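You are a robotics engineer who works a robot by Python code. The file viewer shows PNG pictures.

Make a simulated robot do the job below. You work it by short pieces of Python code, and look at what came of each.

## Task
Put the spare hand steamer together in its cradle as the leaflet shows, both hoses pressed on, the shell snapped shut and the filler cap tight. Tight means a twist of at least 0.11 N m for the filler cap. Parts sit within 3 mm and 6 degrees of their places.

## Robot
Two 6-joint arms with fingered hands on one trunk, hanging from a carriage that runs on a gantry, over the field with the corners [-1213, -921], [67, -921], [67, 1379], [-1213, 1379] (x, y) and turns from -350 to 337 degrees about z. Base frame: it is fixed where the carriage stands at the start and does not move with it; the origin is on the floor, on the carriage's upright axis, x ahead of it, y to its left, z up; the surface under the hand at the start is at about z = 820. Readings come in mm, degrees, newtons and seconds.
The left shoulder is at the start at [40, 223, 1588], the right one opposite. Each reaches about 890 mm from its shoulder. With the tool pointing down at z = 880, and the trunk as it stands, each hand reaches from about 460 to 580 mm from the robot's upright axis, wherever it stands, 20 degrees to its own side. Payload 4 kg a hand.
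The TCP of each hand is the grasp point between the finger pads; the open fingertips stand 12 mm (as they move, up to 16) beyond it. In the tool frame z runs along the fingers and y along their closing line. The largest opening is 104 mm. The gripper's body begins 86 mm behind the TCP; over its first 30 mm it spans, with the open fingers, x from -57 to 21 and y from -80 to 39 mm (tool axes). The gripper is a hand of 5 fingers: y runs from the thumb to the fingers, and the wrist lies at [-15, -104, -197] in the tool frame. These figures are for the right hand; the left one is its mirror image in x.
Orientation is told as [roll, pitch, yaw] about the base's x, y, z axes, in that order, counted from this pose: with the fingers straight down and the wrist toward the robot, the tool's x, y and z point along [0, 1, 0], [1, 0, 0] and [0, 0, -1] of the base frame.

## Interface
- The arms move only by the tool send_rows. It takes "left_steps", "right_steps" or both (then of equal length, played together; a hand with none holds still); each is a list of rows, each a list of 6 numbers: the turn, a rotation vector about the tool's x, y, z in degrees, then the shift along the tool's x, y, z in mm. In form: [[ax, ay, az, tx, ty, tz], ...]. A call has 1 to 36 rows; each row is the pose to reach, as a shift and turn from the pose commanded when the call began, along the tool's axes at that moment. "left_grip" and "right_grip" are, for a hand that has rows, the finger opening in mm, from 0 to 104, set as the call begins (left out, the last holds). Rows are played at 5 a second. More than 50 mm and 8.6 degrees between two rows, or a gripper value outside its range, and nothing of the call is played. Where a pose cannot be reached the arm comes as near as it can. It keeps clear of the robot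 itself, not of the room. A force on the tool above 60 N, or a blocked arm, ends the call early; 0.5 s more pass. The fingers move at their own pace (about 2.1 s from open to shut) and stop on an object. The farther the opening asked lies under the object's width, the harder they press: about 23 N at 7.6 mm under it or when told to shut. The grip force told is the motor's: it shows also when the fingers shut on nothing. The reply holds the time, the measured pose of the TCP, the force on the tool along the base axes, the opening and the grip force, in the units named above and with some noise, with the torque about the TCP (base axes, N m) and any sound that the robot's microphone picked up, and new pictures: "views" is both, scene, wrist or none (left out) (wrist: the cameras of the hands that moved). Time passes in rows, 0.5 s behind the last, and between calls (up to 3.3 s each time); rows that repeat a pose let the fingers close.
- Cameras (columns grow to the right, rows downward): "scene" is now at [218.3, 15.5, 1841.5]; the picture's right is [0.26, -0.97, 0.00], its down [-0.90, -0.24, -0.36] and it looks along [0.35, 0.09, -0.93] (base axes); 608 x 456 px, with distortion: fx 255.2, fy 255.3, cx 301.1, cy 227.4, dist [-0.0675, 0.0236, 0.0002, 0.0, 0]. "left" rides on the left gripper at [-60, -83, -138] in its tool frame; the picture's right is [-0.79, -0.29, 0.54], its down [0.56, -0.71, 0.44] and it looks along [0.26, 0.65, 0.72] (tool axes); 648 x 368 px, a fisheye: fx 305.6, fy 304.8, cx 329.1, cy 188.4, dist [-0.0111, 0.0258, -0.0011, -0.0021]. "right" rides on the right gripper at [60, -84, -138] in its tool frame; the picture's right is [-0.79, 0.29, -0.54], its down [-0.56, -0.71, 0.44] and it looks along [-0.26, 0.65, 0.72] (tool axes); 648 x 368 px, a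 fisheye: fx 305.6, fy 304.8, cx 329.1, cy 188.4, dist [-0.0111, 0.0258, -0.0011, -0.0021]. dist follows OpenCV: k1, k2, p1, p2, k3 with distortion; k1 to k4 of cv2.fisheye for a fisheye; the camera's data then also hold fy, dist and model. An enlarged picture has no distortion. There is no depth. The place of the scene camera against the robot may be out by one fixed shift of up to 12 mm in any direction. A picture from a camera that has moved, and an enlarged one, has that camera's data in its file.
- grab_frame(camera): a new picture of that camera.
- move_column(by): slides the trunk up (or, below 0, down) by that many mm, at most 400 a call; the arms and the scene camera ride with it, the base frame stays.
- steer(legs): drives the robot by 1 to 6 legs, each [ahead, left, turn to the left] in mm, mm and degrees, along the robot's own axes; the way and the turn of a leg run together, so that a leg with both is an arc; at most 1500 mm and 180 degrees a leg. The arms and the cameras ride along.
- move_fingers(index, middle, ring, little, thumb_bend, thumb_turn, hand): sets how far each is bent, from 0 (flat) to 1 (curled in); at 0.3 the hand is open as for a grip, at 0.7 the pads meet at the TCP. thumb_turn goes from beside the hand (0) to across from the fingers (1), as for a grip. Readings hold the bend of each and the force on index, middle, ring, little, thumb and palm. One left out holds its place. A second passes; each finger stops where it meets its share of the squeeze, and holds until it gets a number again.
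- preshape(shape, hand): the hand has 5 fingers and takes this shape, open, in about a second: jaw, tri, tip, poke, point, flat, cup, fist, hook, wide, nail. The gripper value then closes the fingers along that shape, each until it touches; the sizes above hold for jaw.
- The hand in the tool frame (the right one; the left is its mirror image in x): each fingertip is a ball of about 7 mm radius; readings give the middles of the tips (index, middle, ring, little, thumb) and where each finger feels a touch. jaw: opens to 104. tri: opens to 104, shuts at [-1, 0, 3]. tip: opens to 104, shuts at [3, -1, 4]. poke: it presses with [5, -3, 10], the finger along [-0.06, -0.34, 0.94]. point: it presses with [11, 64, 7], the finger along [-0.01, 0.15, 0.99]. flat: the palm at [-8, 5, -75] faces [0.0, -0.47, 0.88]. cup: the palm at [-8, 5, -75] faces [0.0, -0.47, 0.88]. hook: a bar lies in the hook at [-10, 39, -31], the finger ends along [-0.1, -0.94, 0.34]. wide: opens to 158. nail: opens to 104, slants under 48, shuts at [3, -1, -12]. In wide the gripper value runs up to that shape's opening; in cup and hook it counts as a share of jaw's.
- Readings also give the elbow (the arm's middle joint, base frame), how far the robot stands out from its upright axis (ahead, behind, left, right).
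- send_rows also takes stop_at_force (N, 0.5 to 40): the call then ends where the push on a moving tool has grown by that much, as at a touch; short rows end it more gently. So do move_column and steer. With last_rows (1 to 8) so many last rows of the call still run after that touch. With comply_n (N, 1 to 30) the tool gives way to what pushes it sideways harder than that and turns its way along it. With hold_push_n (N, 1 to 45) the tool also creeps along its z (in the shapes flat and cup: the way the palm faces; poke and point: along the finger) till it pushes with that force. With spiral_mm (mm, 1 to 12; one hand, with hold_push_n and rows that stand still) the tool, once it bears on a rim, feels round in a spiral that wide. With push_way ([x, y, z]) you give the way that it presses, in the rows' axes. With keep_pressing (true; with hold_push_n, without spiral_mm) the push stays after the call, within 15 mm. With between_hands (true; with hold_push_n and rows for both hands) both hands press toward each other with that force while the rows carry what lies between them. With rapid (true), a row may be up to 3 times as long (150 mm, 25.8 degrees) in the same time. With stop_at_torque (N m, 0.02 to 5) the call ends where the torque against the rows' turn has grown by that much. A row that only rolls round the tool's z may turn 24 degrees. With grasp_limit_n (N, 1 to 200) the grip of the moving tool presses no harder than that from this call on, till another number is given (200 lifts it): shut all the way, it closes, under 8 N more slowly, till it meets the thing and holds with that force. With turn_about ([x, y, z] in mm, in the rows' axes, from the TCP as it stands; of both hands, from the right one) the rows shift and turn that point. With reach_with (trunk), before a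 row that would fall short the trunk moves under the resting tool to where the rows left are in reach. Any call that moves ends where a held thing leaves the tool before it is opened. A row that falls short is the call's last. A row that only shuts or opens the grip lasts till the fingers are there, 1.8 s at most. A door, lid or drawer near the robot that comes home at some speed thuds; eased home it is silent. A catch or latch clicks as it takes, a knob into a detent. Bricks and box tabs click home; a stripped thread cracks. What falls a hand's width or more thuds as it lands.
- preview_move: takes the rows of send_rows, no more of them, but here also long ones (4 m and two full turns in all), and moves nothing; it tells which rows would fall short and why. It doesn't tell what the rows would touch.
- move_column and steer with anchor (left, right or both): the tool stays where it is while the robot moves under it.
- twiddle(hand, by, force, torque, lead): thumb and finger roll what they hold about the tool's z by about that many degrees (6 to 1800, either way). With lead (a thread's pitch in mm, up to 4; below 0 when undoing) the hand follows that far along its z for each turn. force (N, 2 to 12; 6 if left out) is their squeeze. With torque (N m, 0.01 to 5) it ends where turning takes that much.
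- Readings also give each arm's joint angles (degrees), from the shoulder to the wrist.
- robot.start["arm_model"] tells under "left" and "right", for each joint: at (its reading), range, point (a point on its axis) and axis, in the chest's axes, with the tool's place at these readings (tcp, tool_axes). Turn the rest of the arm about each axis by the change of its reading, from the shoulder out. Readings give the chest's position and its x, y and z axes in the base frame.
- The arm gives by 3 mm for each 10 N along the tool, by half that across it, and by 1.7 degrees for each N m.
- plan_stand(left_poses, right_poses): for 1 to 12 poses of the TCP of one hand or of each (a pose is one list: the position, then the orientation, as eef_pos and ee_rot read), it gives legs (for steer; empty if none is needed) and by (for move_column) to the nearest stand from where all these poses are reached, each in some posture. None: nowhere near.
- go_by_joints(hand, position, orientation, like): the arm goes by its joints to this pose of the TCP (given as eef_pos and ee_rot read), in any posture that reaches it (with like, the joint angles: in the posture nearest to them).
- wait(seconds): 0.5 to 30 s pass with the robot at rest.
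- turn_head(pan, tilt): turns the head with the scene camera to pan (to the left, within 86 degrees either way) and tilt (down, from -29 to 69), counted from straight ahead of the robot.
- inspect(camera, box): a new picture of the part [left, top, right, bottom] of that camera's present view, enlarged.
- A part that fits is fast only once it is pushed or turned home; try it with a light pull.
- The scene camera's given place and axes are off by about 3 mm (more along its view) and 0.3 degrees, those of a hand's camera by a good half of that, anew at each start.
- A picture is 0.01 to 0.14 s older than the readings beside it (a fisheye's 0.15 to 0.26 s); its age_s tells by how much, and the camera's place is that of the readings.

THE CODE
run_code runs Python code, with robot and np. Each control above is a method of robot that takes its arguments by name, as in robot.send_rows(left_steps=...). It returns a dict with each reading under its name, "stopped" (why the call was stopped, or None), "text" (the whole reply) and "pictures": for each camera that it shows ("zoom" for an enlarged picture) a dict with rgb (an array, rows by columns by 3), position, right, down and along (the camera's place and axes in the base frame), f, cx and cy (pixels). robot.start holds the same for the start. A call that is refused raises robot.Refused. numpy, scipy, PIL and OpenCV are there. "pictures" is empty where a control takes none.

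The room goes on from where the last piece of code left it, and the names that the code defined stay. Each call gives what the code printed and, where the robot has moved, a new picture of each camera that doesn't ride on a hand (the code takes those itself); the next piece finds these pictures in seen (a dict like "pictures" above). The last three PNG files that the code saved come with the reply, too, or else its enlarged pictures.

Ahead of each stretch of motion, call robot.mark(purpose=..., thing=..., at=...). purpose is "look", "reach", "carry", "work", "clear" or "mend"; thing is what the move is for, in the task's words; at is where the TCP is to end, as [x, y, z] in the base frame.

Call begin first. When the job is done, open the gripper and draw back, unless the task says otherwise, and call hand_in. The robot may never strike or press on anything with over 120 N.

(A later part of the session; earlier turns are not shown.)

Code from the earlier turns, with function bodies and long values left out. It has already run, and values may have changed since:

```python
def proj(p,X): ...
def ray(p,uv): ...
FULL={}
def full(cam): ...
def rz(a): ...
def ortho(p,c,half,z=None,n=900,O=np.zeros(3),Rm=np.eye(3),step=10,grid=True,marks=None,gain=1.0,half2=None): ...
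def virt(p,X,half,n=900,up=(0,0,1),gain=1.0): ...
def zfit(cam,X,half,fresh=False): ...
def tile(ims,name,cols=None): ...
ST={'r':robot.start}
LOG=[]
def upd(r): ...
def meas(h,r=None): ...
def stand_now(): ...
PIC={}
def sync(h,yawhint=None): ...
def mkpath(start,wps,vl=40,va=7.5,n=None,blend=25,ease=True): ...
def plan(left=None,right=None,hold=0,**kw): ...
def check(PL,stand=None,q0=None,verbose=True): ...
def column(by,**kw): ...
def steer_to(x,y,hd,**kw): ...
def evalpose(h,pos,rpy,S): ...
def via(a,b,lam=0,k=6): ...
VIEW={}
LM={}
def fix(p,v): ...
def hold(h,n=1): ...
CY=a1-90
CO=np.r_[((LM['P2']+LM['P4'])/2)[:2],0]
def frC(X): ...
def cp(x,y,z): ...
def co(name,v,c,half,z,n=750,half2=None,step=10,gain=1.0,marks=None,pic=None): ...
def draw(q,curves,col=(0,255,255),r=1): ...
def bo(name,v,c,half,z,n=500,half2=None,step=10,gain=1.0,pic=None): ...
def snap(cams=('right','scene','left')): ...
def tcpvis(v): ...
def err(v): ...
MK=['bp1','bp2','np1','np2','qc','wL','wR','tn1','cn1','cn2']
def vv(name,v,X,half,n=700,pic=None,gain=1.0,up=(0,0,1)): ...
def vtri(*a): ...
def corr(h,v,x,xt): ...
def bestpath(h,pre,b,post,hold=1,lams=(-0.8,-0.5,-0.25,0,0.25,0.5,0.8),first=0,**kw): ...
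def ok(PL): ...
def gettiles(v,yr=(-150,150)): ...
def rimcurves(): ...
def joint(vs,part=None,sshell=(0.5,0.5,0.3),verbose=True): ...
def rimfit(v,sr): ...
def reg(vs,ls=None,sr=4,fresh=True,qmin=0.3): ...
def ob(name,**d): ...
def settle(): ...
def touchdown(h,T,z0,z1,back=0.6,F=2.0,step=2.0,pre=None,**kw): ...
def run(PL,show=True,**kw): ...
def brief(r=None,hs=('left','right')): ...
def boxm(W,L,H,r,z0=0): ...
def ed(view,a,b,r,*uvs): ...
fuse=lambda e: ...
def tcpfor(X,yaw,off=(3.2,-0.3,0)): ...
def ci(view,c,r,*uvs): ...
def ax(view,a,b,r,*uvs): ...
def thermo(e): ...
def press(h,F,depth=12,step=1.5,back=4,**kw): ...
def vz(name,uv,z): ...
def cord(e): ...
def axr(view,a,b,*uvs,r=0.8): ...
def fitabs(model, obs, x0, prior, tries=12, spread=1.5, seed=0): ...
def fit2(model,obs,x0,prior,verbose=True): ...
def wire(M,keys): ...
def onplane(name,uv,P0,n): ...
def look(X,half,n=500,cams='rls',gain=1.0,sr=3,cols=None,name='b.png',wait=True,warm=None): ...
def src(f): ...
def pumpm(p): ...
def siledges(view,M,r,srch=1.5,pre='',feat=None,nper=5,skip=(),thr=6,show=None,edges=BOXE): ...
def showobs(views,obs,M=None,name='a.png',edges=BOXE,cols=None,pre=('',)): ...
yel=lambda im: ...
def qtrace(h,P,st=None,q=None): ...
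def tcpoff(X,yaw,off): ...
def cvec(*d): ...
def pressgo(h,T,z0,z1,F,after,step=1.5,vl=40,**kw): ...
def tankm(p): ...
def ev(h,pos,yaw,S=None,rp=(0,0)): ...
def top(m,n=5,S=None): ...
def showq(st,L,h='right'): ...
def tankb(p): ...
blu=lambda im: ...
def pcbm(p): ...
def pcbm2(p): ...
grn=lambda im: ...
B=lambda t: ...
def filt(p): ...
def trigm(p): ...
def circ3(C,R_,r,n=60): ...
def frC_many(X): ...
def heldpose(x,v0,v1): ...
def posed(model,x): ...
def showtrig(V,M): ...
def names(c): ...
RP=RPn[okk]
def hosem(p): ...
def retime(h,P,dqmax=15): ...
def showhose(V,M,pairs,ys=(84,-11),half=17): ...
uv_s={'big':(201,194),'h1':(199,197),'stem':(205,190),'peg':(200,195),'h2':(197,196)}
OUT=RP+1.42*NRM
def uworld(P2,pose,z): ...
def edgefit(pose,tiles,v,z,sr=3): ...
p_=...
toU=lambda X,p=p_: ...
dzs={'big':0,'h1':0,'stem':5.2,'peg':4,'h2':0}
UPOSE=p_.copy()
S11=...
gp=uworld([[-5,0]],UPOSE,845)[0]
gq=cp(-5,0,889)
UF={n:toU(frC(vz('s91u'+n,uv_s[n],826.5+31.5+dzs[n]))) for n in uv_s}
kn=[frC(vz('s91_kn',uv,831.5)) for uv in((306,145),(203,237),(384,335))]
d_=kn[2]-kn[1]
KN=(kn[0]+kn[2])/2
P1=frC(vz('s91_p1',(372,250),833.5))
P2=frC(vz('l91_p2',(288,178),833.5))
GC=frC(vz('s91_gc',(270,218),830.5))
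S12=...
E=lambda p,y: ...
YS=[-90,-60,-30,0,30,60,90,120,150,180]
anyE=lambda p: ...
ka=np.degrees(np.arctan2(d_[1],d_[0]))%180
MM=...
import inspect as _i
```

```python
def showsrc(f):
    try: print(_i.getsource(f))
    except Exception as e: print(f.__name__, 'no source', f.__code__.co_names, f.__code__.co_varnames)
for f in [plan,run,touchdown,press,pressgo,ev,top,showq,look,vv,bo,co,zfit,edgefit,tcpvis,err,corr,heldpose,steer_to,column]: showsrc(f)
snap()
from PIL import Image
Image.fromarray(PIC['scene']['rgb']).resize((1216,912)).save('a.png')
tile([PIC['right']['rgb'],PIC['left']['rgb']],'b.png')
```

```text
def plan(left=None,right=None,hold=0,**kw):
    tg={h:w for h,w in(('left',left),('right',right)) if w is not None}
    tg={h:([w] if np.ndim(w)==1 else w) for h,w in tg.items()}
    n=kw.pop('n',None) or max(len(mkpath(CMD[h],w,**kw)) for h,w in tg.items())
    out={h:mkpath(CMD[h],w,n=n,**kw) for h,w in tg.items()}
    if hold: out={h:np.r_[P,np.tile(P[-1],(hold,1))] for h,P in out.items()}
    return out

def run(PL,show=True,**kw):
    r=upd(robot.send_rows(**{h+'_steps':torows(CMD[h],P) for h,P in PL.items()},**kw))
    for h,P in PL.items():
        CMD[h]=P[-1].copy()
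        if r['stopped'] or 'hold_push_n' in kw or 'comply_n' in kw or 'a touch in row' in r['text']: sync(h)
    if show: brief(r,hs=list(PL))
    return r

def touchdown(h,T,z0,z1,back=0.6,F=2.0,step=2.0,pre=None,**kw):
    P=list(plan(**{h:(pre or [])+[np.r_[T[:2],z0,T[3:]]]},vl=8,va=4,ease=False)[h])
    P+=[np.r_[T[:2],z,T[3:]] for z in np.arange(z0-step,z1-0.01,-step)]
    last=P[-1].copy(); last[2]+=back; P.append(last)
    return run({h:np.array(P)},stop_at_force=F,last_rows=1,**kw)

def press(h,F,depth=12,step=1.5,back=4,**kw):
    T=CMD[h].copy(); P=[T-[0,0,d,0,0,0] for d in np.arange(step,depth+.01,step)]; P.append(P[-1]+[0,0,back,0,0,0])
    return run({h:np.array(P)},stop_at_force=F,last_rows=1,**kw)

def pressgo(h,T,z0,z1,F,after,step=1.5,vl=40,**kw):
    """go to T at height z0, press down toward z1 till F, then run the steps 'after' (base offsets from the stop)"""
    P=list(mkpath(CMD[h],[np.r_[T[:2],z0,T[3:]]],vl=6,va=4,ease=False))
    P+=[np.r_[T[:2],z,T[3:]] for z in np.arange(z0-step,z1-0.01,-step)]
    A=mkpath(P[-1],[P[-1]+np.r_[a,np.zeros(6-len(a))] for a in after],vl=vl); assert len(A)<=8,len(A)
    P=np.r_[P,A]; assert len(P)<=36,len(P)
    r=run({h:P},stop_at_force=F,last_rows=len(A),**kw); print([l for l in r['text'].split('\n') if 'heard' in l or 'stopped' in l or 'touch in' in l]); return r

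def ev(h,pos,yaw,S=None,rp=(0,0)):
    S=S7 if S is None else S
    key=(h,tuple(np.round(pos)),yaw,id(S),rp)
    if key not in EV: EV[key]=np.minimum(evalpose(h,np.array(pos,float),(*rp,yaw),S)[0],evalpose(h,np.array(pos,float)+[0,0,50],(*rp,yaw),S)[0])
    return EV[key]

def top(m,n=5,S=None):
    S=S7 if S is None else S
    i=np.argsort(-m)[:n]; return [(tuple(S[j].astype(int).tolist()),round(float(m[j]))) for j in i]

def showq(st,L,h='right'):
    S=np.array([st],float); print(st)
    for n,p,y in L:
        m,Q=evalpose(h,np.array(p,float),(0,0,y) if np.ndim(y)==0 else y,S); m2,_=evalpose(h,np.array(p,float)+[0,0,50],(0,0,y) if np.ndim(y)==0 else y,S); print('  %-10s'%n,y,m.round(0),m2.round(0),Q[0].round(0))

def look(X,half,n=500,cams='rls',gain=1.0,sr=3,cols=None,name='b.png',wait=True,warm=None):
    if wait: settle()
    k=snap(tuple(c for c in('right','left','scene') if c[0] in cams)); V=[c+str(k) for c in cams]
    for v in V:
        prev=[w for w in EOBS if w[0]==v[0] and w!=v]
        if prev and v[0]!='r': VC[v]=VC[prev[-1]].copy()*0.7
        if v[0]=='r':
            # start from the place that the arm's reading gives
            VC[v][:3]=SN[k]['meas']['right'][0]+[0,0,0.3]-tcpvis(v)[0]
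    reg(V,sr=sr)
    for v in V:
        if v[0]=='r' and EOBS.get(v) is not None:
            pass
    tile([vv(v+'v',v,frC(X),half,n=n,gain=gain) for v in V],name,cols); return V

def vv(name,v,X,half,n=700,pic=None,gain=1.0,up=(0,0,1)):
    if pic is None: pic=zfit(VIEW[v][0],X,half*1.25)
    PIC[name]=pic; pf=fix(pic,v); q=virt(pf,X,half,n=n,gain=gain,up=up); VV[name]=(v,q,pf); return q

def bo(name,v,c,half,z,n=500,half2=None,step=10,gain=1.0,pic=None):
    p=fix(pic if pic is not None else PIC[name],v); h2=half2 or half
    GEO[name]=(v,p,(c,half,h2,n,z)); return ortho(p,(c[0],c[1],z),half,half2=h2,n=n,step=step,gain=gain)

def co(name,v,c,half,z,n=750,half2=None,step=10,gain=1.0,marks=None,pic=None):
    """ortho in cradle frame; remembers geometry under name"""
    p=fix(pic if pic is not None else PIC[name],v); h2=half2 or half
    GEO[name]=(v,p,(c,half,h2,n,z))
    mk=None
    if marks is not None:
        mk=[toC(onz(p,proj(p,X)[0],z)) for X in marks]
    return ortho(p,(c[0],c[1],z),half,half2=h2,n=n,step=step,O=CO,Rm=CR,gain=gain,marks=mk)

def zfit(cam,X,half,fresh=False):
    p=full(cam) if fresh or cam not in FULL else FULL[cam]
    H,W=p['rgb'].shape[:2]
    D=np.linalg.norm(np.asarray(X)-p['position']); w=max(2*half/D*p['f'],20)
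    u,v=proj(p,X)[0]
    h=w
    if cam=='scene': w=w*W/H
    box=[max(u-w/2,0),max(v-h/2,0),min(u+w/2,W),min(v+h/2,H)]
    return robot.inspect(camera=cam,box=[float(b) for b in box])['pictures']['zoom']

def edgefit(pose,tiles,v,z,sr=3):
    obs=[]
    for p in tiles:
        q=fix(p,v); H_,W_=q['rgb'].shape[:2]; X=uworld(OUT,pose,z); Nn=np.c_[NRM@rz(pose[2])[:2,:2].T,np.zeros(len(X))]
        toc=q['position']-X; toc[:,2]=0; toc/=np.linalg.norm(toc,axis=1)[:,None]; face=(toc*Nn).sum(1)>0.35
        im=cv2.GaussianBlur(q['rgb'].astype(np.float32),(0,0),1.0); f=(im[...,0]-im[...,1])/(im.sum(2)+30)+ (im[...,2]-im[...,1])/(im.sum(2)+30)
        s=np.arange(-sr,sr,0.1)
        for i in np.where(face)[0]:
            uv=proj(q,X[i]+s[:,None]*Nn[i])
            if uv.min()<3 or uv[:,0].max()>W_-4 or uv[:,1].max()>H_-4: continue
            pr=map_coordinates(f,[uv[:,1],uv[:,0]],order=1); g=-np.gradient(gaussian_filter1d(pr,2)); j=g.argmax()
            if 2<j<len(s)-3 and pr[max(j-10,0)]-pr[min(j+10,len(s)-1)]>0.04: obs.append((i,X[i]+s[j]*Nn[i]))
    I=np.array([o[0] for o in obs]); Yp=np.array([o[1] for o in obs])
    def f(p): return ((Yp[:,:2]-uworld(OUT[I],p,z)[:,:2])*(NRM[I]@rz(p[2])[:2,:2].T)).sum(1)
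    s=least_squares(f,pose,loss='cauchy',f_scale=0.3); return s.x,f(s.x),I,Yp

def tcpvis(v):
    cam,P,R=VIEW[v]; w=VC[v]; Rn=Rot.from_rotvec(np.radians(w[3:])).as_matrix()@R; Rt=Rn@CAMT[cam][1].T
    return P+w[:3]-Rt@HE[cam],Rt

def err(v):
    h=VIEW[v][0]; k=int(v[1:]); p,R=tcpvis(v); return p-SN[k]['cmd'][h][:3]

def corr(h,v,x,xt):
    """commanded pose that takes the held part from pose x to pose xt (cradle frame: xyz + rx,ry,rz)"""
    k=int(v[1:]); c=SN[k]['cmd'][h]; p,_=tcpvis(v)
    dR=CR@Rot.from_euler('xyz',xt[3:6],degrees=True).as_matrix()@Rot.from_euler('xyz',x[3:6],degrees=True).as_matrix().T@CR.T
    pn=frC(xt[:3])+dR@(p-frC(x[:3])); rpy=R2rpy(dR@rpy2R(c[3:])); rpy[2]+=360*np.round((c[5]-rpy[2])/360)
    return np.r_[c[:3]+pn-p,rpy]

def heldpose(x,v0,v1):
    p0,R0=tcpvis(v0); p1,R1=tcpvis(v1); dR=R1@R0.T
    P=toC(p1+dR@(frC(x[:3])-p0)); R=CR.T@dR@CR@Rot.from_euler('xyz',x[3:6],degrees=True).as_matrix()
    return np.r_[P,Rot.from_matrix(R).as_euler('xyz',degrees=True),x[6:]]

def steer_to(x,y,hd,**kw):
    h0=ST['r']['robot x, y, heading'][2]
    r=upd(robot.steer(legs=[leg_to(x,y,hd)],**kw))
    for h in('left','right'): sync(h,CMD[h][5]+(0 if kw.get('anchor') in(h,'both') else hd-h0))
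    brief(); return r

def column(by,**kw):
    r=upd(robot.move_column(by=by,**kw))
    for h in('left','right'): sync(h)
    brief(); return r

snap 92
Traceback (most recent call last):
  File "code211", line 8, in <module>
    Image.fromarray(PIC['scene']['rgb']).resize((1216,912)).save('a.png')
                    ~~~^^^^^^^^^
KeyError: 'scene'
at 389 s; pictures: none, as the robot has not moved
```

```python
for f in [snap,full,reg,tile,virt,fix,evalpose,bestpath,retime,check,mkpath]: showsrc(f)
Image.fromarray(FULL['scene']['rgb']).resize((1216,912)).save('a.png')
tile([FULL['right']['rgb'],FULL['left']['rgb']],'b.png')
```

```text
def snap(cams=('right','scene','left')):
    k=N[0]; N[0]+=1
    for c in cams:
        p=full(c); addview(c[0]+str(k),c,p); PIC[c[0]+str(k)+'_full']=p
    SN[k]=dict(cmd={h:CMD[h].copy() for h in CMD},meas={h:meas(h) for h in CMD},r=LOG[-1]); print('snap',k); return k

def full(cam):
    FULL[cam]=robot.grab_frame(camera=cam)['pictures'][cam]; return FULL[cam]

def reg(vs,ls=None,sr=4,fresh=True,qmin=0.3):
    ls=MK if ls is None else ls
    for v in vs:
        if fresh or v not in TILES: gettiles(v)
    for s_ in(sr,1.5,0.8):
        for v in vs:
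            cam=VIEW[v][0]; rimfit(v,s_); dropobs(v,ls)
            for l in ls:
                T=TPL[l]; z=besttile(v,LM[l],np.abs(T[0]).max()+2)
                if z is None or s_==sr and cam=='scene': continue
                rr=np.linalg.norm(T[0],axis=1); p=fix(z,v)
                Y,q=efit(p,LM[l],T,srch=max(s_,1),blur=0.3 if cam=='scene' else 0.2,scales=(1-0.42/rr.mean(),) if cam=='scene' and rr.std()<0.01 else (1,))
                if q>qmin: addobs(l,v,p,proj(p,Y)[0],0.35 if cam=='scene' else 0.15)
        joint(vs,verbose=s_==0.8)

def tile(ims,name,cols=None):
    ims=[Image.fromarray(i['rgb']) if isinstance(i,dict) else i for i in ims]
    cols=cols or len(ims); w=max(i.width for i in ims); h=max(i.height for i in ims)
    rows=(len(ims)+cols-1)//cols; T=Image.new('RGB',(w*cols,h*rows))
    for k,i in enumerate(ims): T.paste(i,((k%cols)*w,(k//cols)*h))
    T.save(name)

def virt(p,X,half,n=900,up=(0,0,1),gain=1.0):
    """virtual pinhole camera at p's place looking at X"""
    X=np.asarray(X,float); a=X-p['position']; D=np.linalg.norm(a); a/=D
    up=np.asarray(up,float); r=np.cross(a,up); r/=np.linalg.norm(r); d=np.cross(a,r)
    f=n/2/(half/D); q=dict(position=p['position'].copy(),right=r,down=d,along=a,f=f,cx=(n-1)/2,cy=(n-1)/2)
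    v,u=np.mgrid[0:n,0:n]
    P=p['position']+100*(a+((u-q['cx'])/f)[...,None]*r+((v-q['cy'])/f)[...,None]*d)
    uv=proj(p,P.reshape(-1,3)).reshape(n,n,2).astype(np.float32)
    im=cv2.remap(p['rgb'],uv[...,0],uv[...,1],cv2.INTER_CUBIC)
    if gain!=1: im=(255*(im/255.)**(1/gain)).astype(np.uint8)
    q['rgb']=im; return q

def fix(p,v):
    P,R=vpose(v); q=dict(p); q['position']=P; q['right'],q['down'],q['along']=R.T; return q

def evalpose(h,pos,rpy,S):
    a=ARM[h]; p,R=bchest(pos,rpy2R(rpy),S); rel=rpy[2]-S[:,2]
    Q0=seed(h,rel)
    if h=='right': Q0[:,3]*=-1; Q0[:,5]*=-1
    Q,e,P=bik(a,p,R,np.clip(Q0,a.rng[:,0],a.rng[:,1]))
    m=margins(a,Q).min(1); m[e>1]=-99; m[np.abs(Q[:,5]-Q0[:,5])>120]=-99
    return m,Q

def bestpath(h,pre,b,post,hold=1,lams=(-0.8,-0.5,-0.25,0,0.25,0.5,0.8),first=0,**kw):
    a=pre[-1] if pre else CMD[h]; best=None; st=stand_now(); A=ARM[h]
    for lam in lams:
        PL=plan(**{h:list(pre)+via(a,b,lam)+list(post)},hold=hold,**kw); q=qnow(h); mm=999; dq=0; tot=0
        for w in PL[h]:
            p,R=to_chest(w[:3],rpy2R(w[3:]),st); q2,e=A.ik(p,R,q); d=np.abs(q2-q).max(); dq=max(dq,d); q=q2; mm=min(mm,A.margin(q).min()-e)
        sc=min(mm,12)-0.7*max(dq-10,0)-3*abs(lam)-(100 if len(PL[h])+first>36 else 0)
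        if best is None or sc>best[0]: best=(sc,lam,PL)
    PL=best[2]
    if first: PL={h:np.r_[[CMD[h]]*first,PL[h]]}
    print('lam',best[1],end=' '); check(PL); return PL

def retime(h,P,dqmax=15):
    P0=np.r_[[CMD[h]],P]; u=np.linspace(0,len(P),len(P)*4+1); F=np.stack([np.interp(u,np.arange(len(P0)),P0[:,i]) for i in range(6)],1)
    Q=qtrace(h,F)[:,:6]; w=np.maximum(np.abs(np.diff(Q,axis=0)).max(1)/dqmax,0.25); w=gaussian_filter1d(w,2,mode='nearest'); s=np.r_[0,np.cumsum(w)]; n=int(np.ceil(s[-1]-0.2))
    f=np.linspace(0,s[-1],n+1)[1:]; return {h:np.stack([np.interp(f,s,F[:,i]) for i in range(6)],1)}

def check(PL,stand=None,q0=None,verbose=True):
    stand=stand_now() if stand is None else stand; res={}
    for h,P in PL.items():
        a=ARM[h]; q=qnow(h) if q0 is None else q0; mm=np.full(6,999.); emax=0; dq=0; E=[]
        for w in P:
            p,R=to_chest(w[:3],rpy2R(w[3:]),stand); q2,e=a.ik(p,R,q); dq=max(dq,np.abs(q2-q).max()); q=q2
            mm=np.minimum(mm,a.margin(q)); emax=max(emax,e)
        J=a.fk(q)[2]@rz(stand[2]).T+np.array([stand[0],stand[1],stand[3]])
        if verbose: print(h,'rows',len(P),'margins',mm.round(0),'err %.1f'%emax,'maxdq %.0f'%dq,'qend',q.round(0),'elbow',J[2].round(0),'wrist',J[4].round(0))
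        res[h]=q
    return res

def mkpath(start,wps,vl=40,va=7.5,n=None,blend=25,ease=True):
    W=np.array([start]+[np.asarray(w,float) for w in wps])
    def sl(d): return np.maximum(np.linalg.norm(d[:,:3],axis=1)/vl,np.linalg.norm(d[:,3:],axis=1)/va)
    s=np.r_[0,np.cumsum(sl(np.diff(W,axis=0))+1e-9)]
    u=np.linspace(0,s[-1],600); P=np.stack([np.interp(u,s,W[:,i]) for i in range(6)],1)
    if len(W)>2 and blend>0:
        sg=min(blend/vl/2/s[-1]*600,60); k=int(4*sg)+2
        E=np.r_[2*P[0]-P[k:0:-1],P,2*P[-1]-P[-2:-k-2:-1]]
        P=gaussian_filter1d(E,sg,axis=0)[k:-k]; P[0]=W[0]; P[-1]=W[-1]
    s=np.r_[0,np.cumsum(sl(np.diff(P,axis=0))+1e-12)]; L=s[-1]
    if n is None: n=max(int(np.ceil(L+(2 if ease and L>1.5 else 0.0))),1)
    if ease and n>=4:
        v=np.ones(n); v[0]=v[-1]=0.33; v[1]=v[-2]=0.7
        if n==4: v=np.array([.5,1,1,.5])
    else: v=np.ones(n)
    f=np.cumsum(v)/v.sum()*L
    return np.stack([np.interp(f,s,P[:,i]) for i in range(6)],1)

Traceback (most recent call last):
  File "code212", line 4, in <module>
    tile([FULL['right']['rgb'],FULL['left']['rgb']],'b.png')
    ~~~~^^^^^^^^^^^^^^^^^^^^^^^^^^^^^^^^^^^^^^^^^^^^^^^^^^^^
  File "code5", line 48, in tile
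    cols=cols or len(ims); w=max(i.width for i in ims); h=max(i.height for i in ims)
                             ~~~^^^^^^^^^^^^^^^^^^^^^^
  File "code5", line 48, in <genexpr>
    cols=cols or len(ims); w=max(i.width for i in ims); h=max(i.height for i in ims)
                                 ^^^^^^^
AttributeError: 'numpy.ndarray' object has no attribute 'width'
at 389 s; pictures: a.png
```

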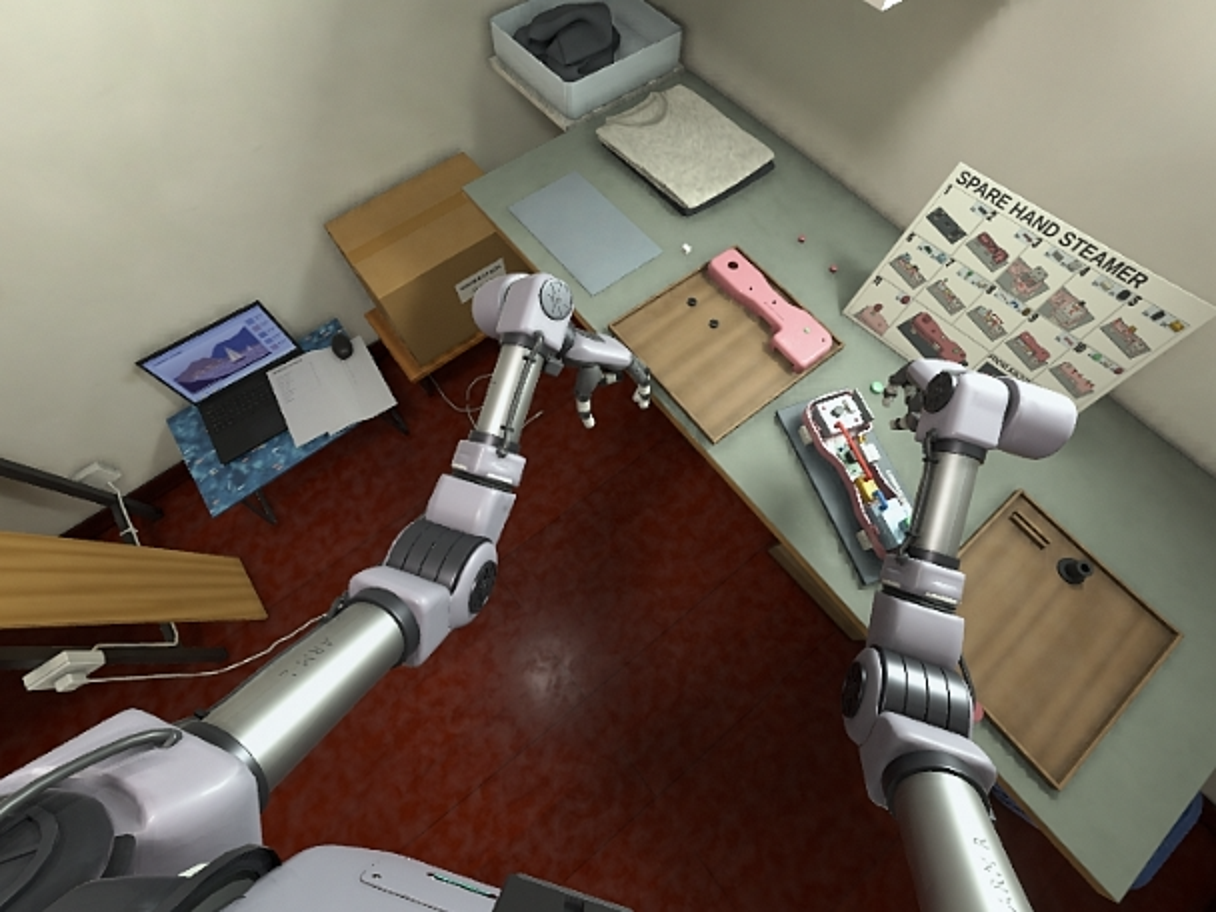

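```python
z1=robot.inspect(camera='scene',box=[415,120,515,195])['pictures']['zoom']
z2=robot.inspect(camera='scene',box=[490,150,580,217])['pictures']['zoom']
Image.fromarray(z1['rgb']).save('a.png'); Image.fromarray(z2['rgb']).save('b.png')
tile([FULL['right'],FULL['left']],'c.png')
print([k for k in PIC if not k[1:2].isdigit()][:200])
```

```text
[]
at 389 s; pictures: a.png, b.png, c.png
```

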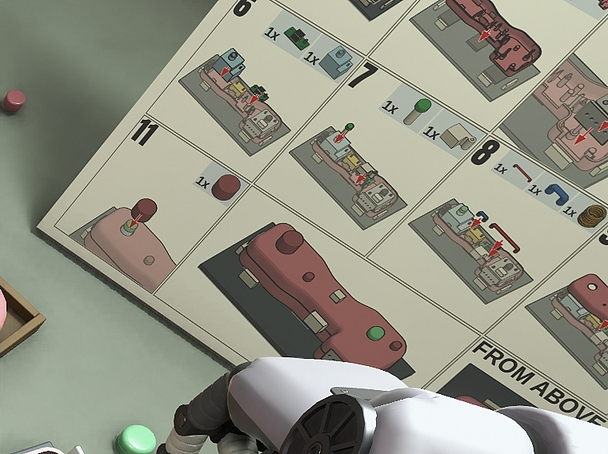

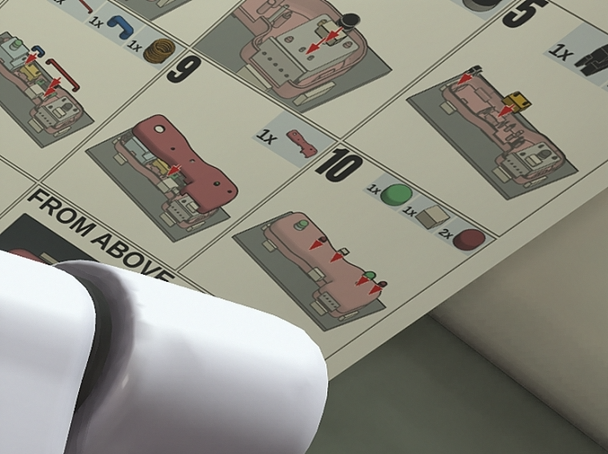

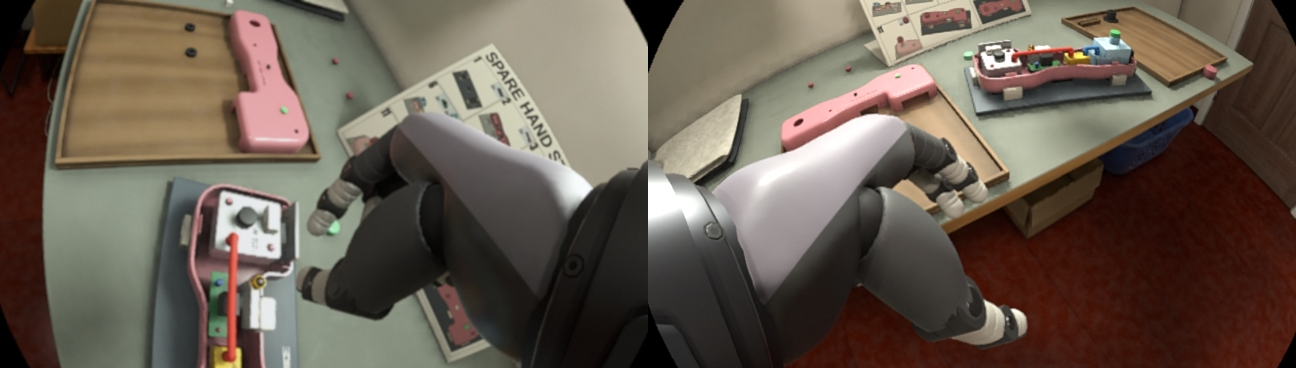

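```python
print(MK, {k:np.round(v,1) for k,v in LM.items()})
print(CO,CY,UPOSE,UF)
V=look([0,0,870],170,n=660,wait=False)
print(CO,CY)
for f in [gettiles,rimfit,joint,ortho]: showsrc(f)
```

```text
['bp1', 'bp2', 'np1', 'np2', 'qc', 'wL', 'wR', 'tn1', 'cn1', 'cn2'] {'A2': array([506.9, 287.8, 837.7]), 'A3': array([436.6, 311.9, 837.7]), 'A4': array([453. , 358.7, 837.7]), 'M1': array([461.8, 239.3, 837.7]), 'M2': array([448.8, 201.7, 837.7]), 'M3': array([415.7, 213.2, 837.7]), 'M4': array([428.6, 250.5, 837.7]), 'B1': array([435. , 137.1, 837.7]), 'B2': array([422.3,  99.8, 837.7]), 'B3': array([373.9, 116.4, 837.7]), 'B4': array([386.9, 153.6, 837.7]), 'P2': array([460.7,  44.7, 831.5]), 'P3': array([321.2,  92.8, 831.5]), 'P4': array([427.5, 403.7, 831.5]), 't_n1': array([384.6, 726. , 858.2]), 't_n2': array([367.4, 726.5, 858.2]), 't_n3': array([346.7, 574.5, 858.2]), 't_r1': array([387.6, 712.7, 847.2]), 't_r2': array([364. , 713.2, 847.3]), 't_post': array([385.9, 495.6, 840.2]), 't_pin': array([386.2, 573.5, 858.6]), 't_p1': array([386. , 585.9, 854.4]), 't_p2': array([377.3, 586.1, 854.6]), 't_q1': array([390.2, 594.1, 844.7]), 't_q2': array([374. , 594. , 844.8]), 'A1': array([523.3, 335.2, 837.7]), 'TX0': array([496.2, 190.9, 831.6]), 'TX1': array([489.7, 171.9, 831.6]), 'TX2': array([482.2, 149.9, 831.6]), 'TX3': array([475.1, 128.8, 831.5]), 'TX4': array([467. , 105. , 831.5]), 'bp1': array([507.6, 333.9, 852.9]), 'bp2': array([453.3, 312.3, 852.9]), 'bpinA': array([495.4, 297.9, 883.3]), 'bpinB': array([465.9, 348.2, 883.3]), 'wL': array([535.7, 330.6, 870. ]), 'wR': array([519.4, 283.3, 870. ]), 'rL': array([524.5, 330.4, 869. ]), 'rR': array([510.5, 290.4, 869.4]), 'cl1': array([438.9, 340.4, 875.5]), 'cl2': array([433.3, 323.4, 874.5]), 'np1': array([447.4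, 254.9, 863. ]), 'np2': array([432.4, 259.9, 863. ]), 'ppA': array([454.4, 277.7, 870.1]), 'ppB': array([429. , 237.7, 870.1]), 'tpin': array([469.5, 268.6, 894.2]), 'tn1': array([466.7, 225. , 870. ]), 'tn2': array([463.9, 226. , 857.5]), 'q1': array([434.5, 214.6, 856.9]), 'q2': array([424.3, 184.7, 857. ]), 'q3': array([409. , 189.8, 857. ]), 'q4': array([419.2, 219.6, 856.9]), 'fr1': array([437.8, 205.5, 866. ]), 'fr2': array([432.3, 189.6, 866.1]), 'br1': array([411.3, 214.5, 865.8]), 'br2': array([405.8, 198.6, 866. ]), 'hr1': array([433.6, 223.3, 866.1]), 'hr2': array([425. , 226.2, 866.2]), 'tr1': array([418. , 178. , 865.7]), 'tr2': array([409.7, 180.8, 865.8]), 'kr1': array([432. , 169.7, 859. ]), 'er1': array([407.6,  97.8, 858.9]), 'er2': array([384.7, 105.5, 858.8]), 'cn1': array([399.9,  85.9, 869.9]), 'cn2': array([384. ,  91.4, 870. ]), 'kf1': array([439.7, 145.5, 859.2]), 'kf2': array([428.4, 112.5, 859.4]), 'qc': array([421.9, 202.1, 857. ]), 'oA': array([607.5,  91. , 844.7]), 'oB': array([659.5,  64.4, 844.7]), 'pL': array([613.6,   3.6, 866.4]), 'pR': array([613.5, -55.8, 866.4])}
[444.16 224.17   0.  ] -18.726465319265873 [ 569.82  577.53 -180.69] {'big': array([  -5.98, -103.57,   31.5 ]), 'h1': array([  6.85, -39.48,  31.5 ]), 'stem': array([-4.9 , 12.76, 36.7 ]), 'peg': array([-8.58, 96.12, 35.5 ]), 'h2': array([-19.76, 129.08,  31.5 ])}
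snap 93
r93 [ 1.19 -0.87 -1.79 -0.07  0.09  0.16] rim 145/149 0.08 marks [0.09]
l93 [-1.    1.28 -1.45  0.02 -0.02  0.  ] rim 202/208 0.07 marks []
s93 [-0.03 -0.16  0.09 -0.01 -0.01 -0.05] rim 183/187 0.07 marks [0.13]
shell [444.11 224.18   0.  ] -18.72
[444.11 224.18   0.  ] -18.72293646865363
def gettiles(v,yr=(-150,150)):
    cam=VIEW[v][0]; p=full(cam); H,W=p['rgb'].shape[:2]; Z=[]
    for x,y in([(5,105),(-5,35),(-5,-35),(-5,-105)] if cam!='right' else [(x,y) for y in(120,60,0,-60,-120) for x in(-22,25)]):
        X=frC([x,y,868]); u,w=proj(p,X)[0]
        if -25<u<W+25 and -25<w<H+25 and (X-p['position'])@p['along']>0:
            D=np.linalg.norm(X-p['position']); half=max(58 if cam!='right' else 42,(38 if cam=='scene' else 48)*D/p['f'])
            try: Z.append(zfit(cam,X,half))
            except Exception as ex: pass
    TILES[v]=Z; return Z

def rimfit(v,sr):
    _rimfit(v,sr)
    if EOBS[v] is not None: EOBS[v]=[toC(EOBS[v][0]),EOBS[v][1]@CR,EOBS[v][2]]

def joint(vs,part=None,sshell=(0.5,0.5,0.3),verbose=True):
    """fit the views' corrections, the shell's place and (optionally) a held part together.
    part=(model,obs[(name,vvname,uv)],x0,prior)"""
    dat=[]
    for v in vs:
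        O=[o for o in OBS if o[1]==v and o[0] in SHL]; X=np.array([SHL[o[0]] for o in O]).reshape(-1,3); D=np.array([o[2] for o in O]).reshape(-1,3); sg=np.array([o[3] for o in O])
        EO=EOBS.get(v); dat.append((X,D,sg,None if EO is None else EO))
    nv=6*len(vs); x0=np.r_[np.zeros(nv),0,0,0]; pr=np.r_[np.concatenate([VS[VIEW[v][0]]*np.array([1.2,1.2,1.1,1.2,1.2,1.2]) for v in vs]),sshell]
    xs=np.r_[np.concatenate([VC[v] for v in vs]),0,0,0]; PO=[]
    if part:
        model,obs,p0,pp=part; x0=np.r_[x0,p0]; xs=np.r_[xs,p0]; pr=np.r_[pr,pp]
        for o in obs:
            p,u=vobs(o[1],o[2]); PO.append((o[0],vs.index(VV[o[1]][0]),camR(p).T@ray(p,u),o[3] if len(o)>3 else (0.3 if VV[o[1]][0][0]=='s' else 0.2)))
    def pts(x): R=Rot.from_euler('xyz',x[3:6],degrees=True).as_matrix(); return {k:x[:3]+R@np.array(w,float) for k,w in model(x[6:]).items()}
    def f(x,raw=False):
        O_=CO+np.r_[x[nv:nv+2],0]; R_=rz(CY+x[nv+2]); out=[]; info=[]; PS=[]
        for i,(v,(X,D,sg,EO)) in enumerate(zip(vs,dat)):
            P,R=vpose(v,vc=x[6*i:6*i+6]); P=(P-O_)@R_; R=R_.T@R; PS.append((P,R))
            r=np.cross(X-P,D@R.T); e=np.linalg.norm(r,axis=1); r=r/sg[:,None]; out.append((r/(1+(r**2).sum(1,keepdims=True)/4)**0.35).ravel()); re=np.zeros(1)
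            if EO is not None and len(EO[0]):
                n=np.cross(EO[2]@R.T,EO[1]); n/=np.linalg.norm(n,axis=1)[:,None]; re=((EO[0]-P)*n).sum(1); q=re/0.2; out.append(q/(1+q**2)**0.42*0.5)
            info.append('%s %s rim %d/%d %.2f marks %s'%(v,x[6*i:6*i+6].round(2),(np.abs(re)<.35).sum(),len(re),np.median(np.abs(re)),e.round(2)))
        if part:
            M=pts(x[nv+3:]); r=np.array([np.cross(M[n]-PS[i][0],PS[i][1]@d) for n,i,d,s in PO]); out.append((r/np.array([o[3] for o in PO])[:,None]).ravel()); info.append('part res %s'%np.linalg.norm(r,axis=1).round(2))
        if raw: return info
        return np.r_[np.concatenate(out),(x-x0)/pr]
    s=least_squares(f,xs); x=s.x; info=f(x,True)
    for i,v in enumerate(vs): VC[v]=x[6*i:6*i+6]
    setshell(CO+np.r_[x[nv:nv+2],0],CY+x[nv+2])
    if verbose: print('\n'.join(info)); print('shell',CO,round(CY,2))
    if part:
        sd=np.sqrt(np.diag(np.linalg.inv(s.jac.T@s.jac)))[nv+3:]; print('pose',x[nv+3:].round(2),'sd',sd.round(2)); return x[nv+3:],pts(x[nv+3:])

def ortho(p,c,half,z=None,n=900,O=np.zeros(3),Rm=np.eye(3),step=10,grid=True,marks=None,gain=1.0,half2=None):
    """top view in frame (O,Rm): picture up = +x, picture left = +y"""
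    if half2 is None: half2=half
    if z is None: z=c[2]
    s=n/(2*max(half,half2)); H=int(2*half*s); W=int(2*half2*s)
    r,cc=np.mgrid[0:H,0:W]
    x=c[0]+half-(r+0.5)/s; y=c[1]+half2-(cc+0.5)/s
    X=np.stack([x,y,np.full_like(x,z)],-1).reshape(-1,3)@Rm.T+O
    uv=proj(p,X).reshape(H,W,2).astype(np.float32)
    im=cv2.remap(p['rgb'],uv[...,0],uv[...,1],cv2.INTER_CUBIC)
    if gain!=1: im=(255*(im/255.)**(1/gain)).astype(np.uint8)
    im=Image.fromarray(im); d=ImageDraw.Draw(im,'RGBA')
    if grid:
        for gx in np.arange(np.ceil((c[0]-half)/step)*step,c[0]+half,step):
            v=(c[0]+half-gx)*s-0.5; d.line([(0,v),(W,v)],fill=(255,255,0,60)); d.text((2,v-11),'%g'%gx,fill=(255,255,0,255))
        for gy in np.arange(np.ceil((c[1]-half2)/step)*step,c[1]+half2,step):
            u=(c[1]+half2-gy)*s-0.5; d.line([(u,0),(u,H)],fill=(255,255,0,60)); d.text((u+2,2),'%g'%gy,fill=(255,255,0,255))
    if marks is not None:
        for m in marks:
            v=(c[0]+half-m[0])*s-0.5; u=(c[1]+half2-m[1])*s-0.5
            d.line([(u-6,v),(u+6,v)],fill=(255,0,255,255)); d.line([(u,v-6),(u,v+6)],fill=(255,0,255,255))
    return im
at 389 s; pictures: b.png
```

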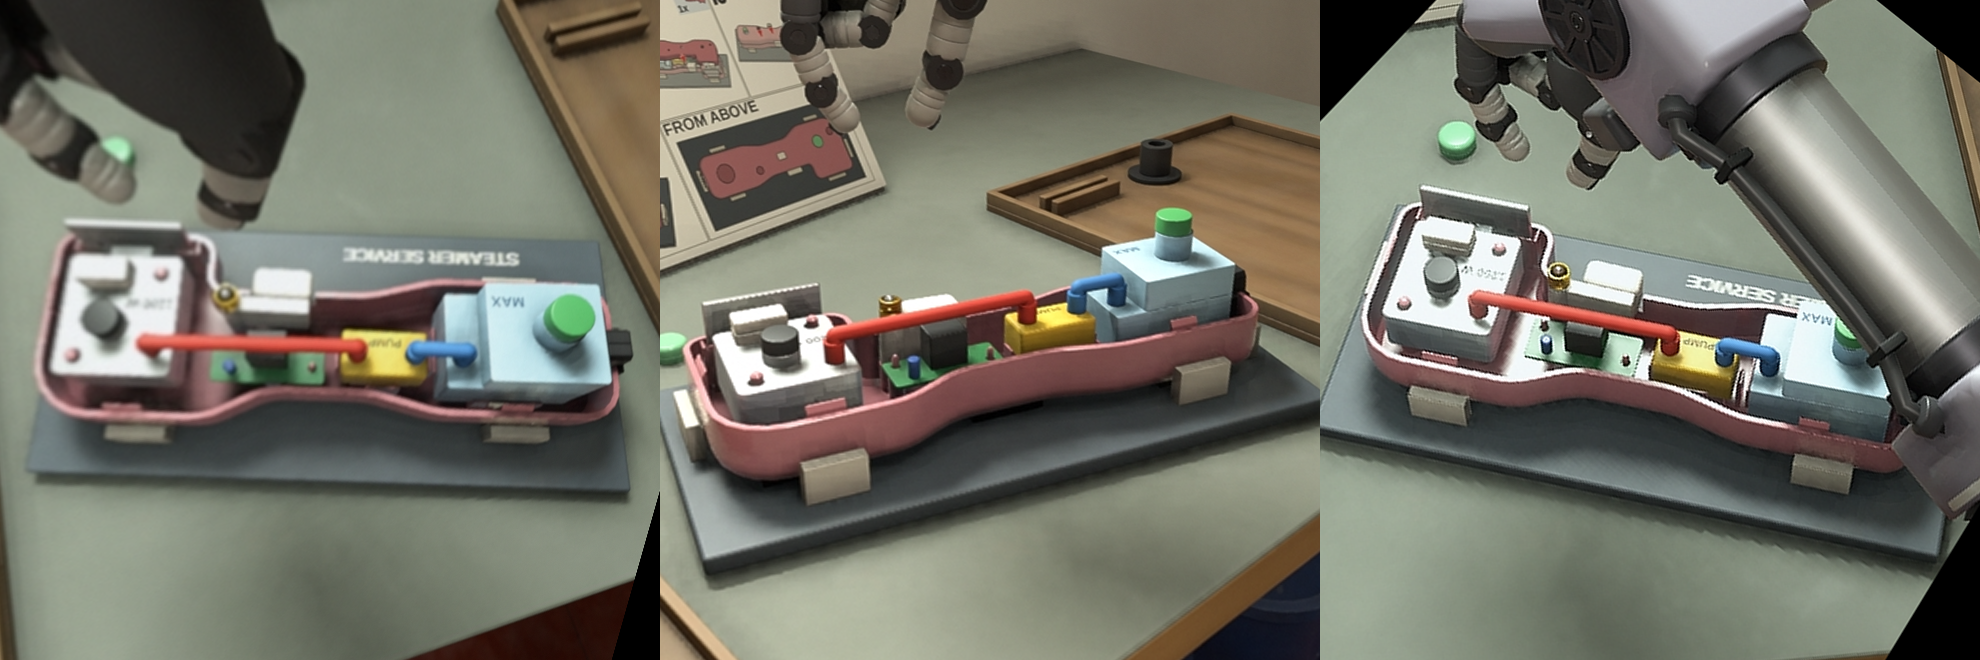

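```python
def utiles(cam,pose,z,half=60,ys=(-110,-40,30,105)):
    Z=[]; p=full(cam); H,W=p['rgb'].shape[:2]
    for y in ys:
        X=uworld(np.array([[0,y]]),pose,z)[0]; u,w=proj(p,X)[0]
        if -25<u<W+25 and -25<w<H+25 and (X-p['position'])@p['along']>0:
            D=np.linalg.norm(X-p['position']); 
            try: Z.append(zfit(cam,X,max(half,(38 if cam=='scene' else 48)*D/p['f'])))
            except Exception as ex: print(ex)
    return Z
for v in ['r93','l93','s93']:
    T=utiles(VIEW[v][0],UPOSE,835)
    try:
        p,res,I,Yp=edgefit(UPOSE,T,v,826.5); print(v,p.round(2),len(res),np.median(np.abs(res)).round(2))
    except Exception as e: print(v,e)
import collections
stands=[]
for r in LOG:
    if 'robot x, y, heading' in r:
        s=tuple(np.round(r['robot x, y, heading']).astype(int).tolist())+(int(r['chest position'][2]),)
        if not stands or np.abs(np.array(s[:3])-stands[-1][0][:3]).max()>3: stands.append((s,np.round(r['left_eef_pos']).tolist(),r['time_s']))
for s in stands: print(s)
print(gp,gq)
```

```text
r93 [ 569.31  575.86 -180.99] 171 0.1
l93 [ 569.63  577.2  -182.44] 85 0.67
s93 [ 569.22  577.62 -180.94] 301 0.14
((-81, 335, -50, 1587), [449.0, 262.0, 1117.0], 2.8)
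((21, 78, 63, 1496), [196.0, 615.0, 1059.0], 32.6)
((4, 326, 25, 1497), [472.0, 635.0, 1058.0], 76.2)
((54, -250, 80, 1497), [63.0, 308.0, 1059.0], 205.4)
((-237, 131, 37, 1446), [152.0, 530.0, 1009.0], 316.3)
[574.82 577.47 845.  ] (np.float64(439.42669235563847), np.float64(225.77163113532947), np.float64(889.0))
at 389 s; pictures: 2133_zoom.png, 2134_zoom.png, 2135_zoom.png
```

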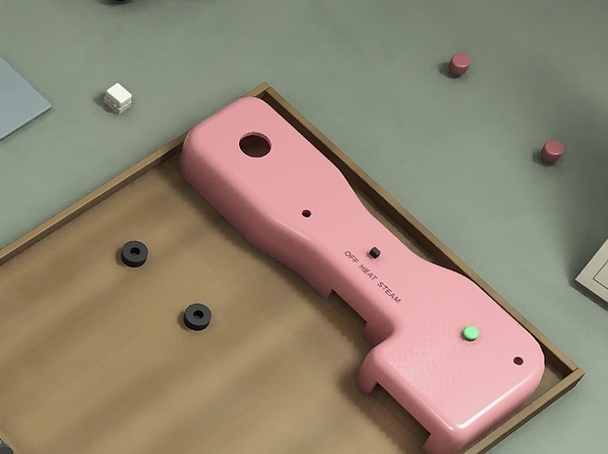

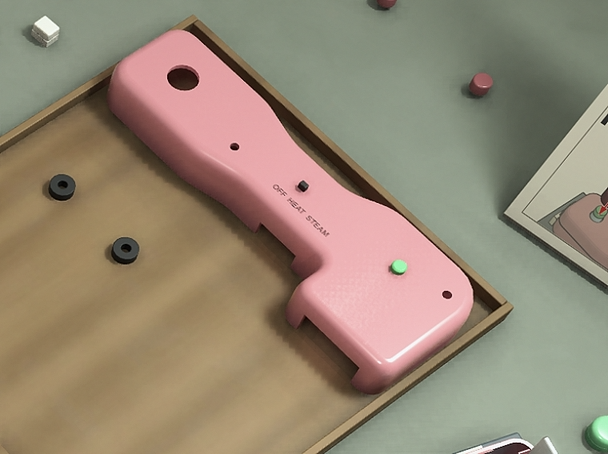

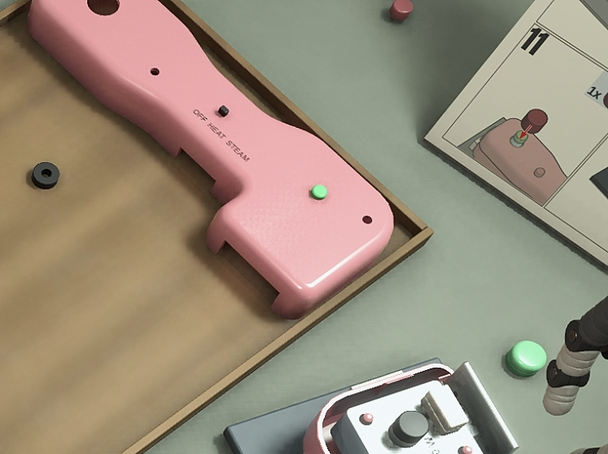

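```python
ks=[k for k in PIC if k.endswith('_full') and k[0]=='s']
seenpos=[]
for k in ks:
    P=PIC[k]['position']
    if all(np.linalg.norm(P-q)>100 for _,q in seenpos): seenpos.append((k,P))
print([(k,P.round()) for k,P in seenpos])
tile([Image.fromarray(PIC[k]['rgb']).resize((912,684)) for k,_ in seenpos[:4]],'a.png',cols=2)
```

```text
[('s10_full', array([ 109.,  282., 1751.])), ('s23_full', array([ 196.,  432., 1751.])), ('s50_full', array([  76.,  -34., 1751.])), ('s70_full', array([ -75.,  273., 1700.]))]
at 389 s; pictures: a.png
```

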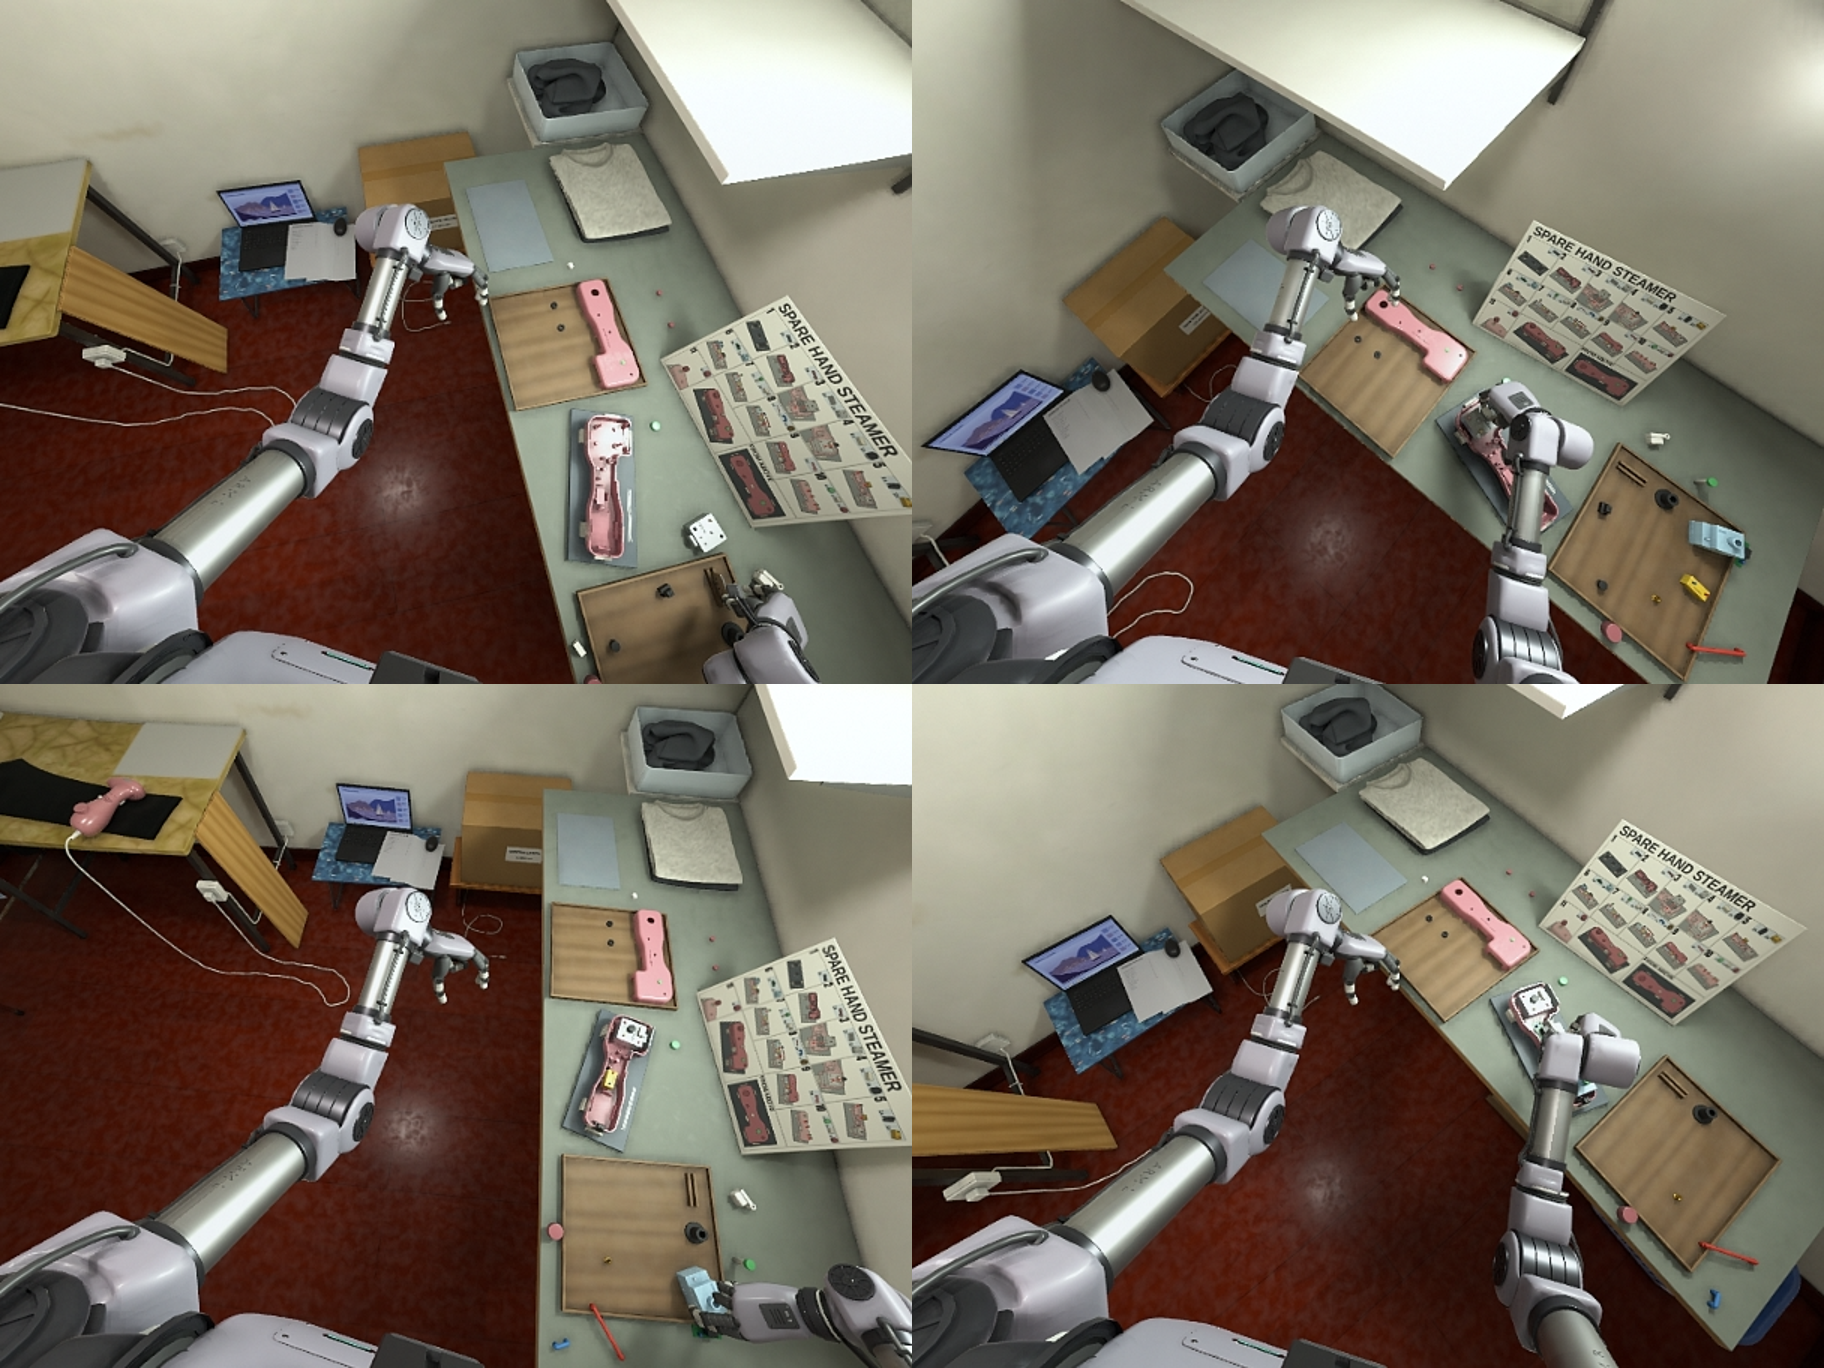

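```python
def tri_sc(*a):
    A=np.zeros((3,3)); b=np.zeros(3); R=[]
    for k,uv in a:
        p=PIC[k+'_full']; d=ray(p,np.array(uv)/1.5); d=np.ravel(d); d=d/np.linalg.norm(d); M=np.eye(3)-np.outer(d,d); A+=M; b+=M@p['position']; R.append((M,p['position']))
    X=np.linalg.solve(A,b); return X.round(),[round(float(np.linalg.norm(M@(X-P))),1) for M,P in R]
print('box far left',tri_sc(('s10',(358,146)),('s23',(1063-912,297)),('s50',(467,772-684)),('s70',(1161-912,851-684))))
print('box far right',tri_sc(('s10',(468,132)),('s23',(1166-912,217)),('s50',(571,777-684)),('s70',(1259-912,805-684))))
print('table corner',tri_sc(('s10',(444,162)),('s23',(1164-912,270)),('s50',(544,790-684)),('s70',(1262-912,833-684))))
print('bin near-left top',tri_sc(('s10',(541,120)),('s23',(1226-912,172)),('s50',(640,768-684)),('s70',(1336-912,763-684))))
print('board corner',tri_sc(('s10',(227,327)),('s50',(307,915-684)),('s70',(1099-912,1103-684))))
print('iron table corner',tri_sc(('s10',(90,161)),('s50',(246,729-684))))
```

```text
box far left (array([   4., 1585.,  649.]), [3.3, 2.1, 14.6, 14.9])
box far right (array([ 444., 1592.,  633.]), [3.9, 7.1, 7.2, 10.5])
table corner (array([ 282., 1237.,  830.]), [3.0, 4.1, 5.0, 0.8])
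bin near-left top (array([ 605., 1291.,  896.]), [3.1, 7.0, 4.8, 7.6])
board corner (array([-884., 1279.,  -62.]), [10.6, 5.5, 10.3])
iron table corner (array([-937., 1591.,  772.]), [0.3, 0.3])
at 389 s; pictures: none, as the robot has not moved
```

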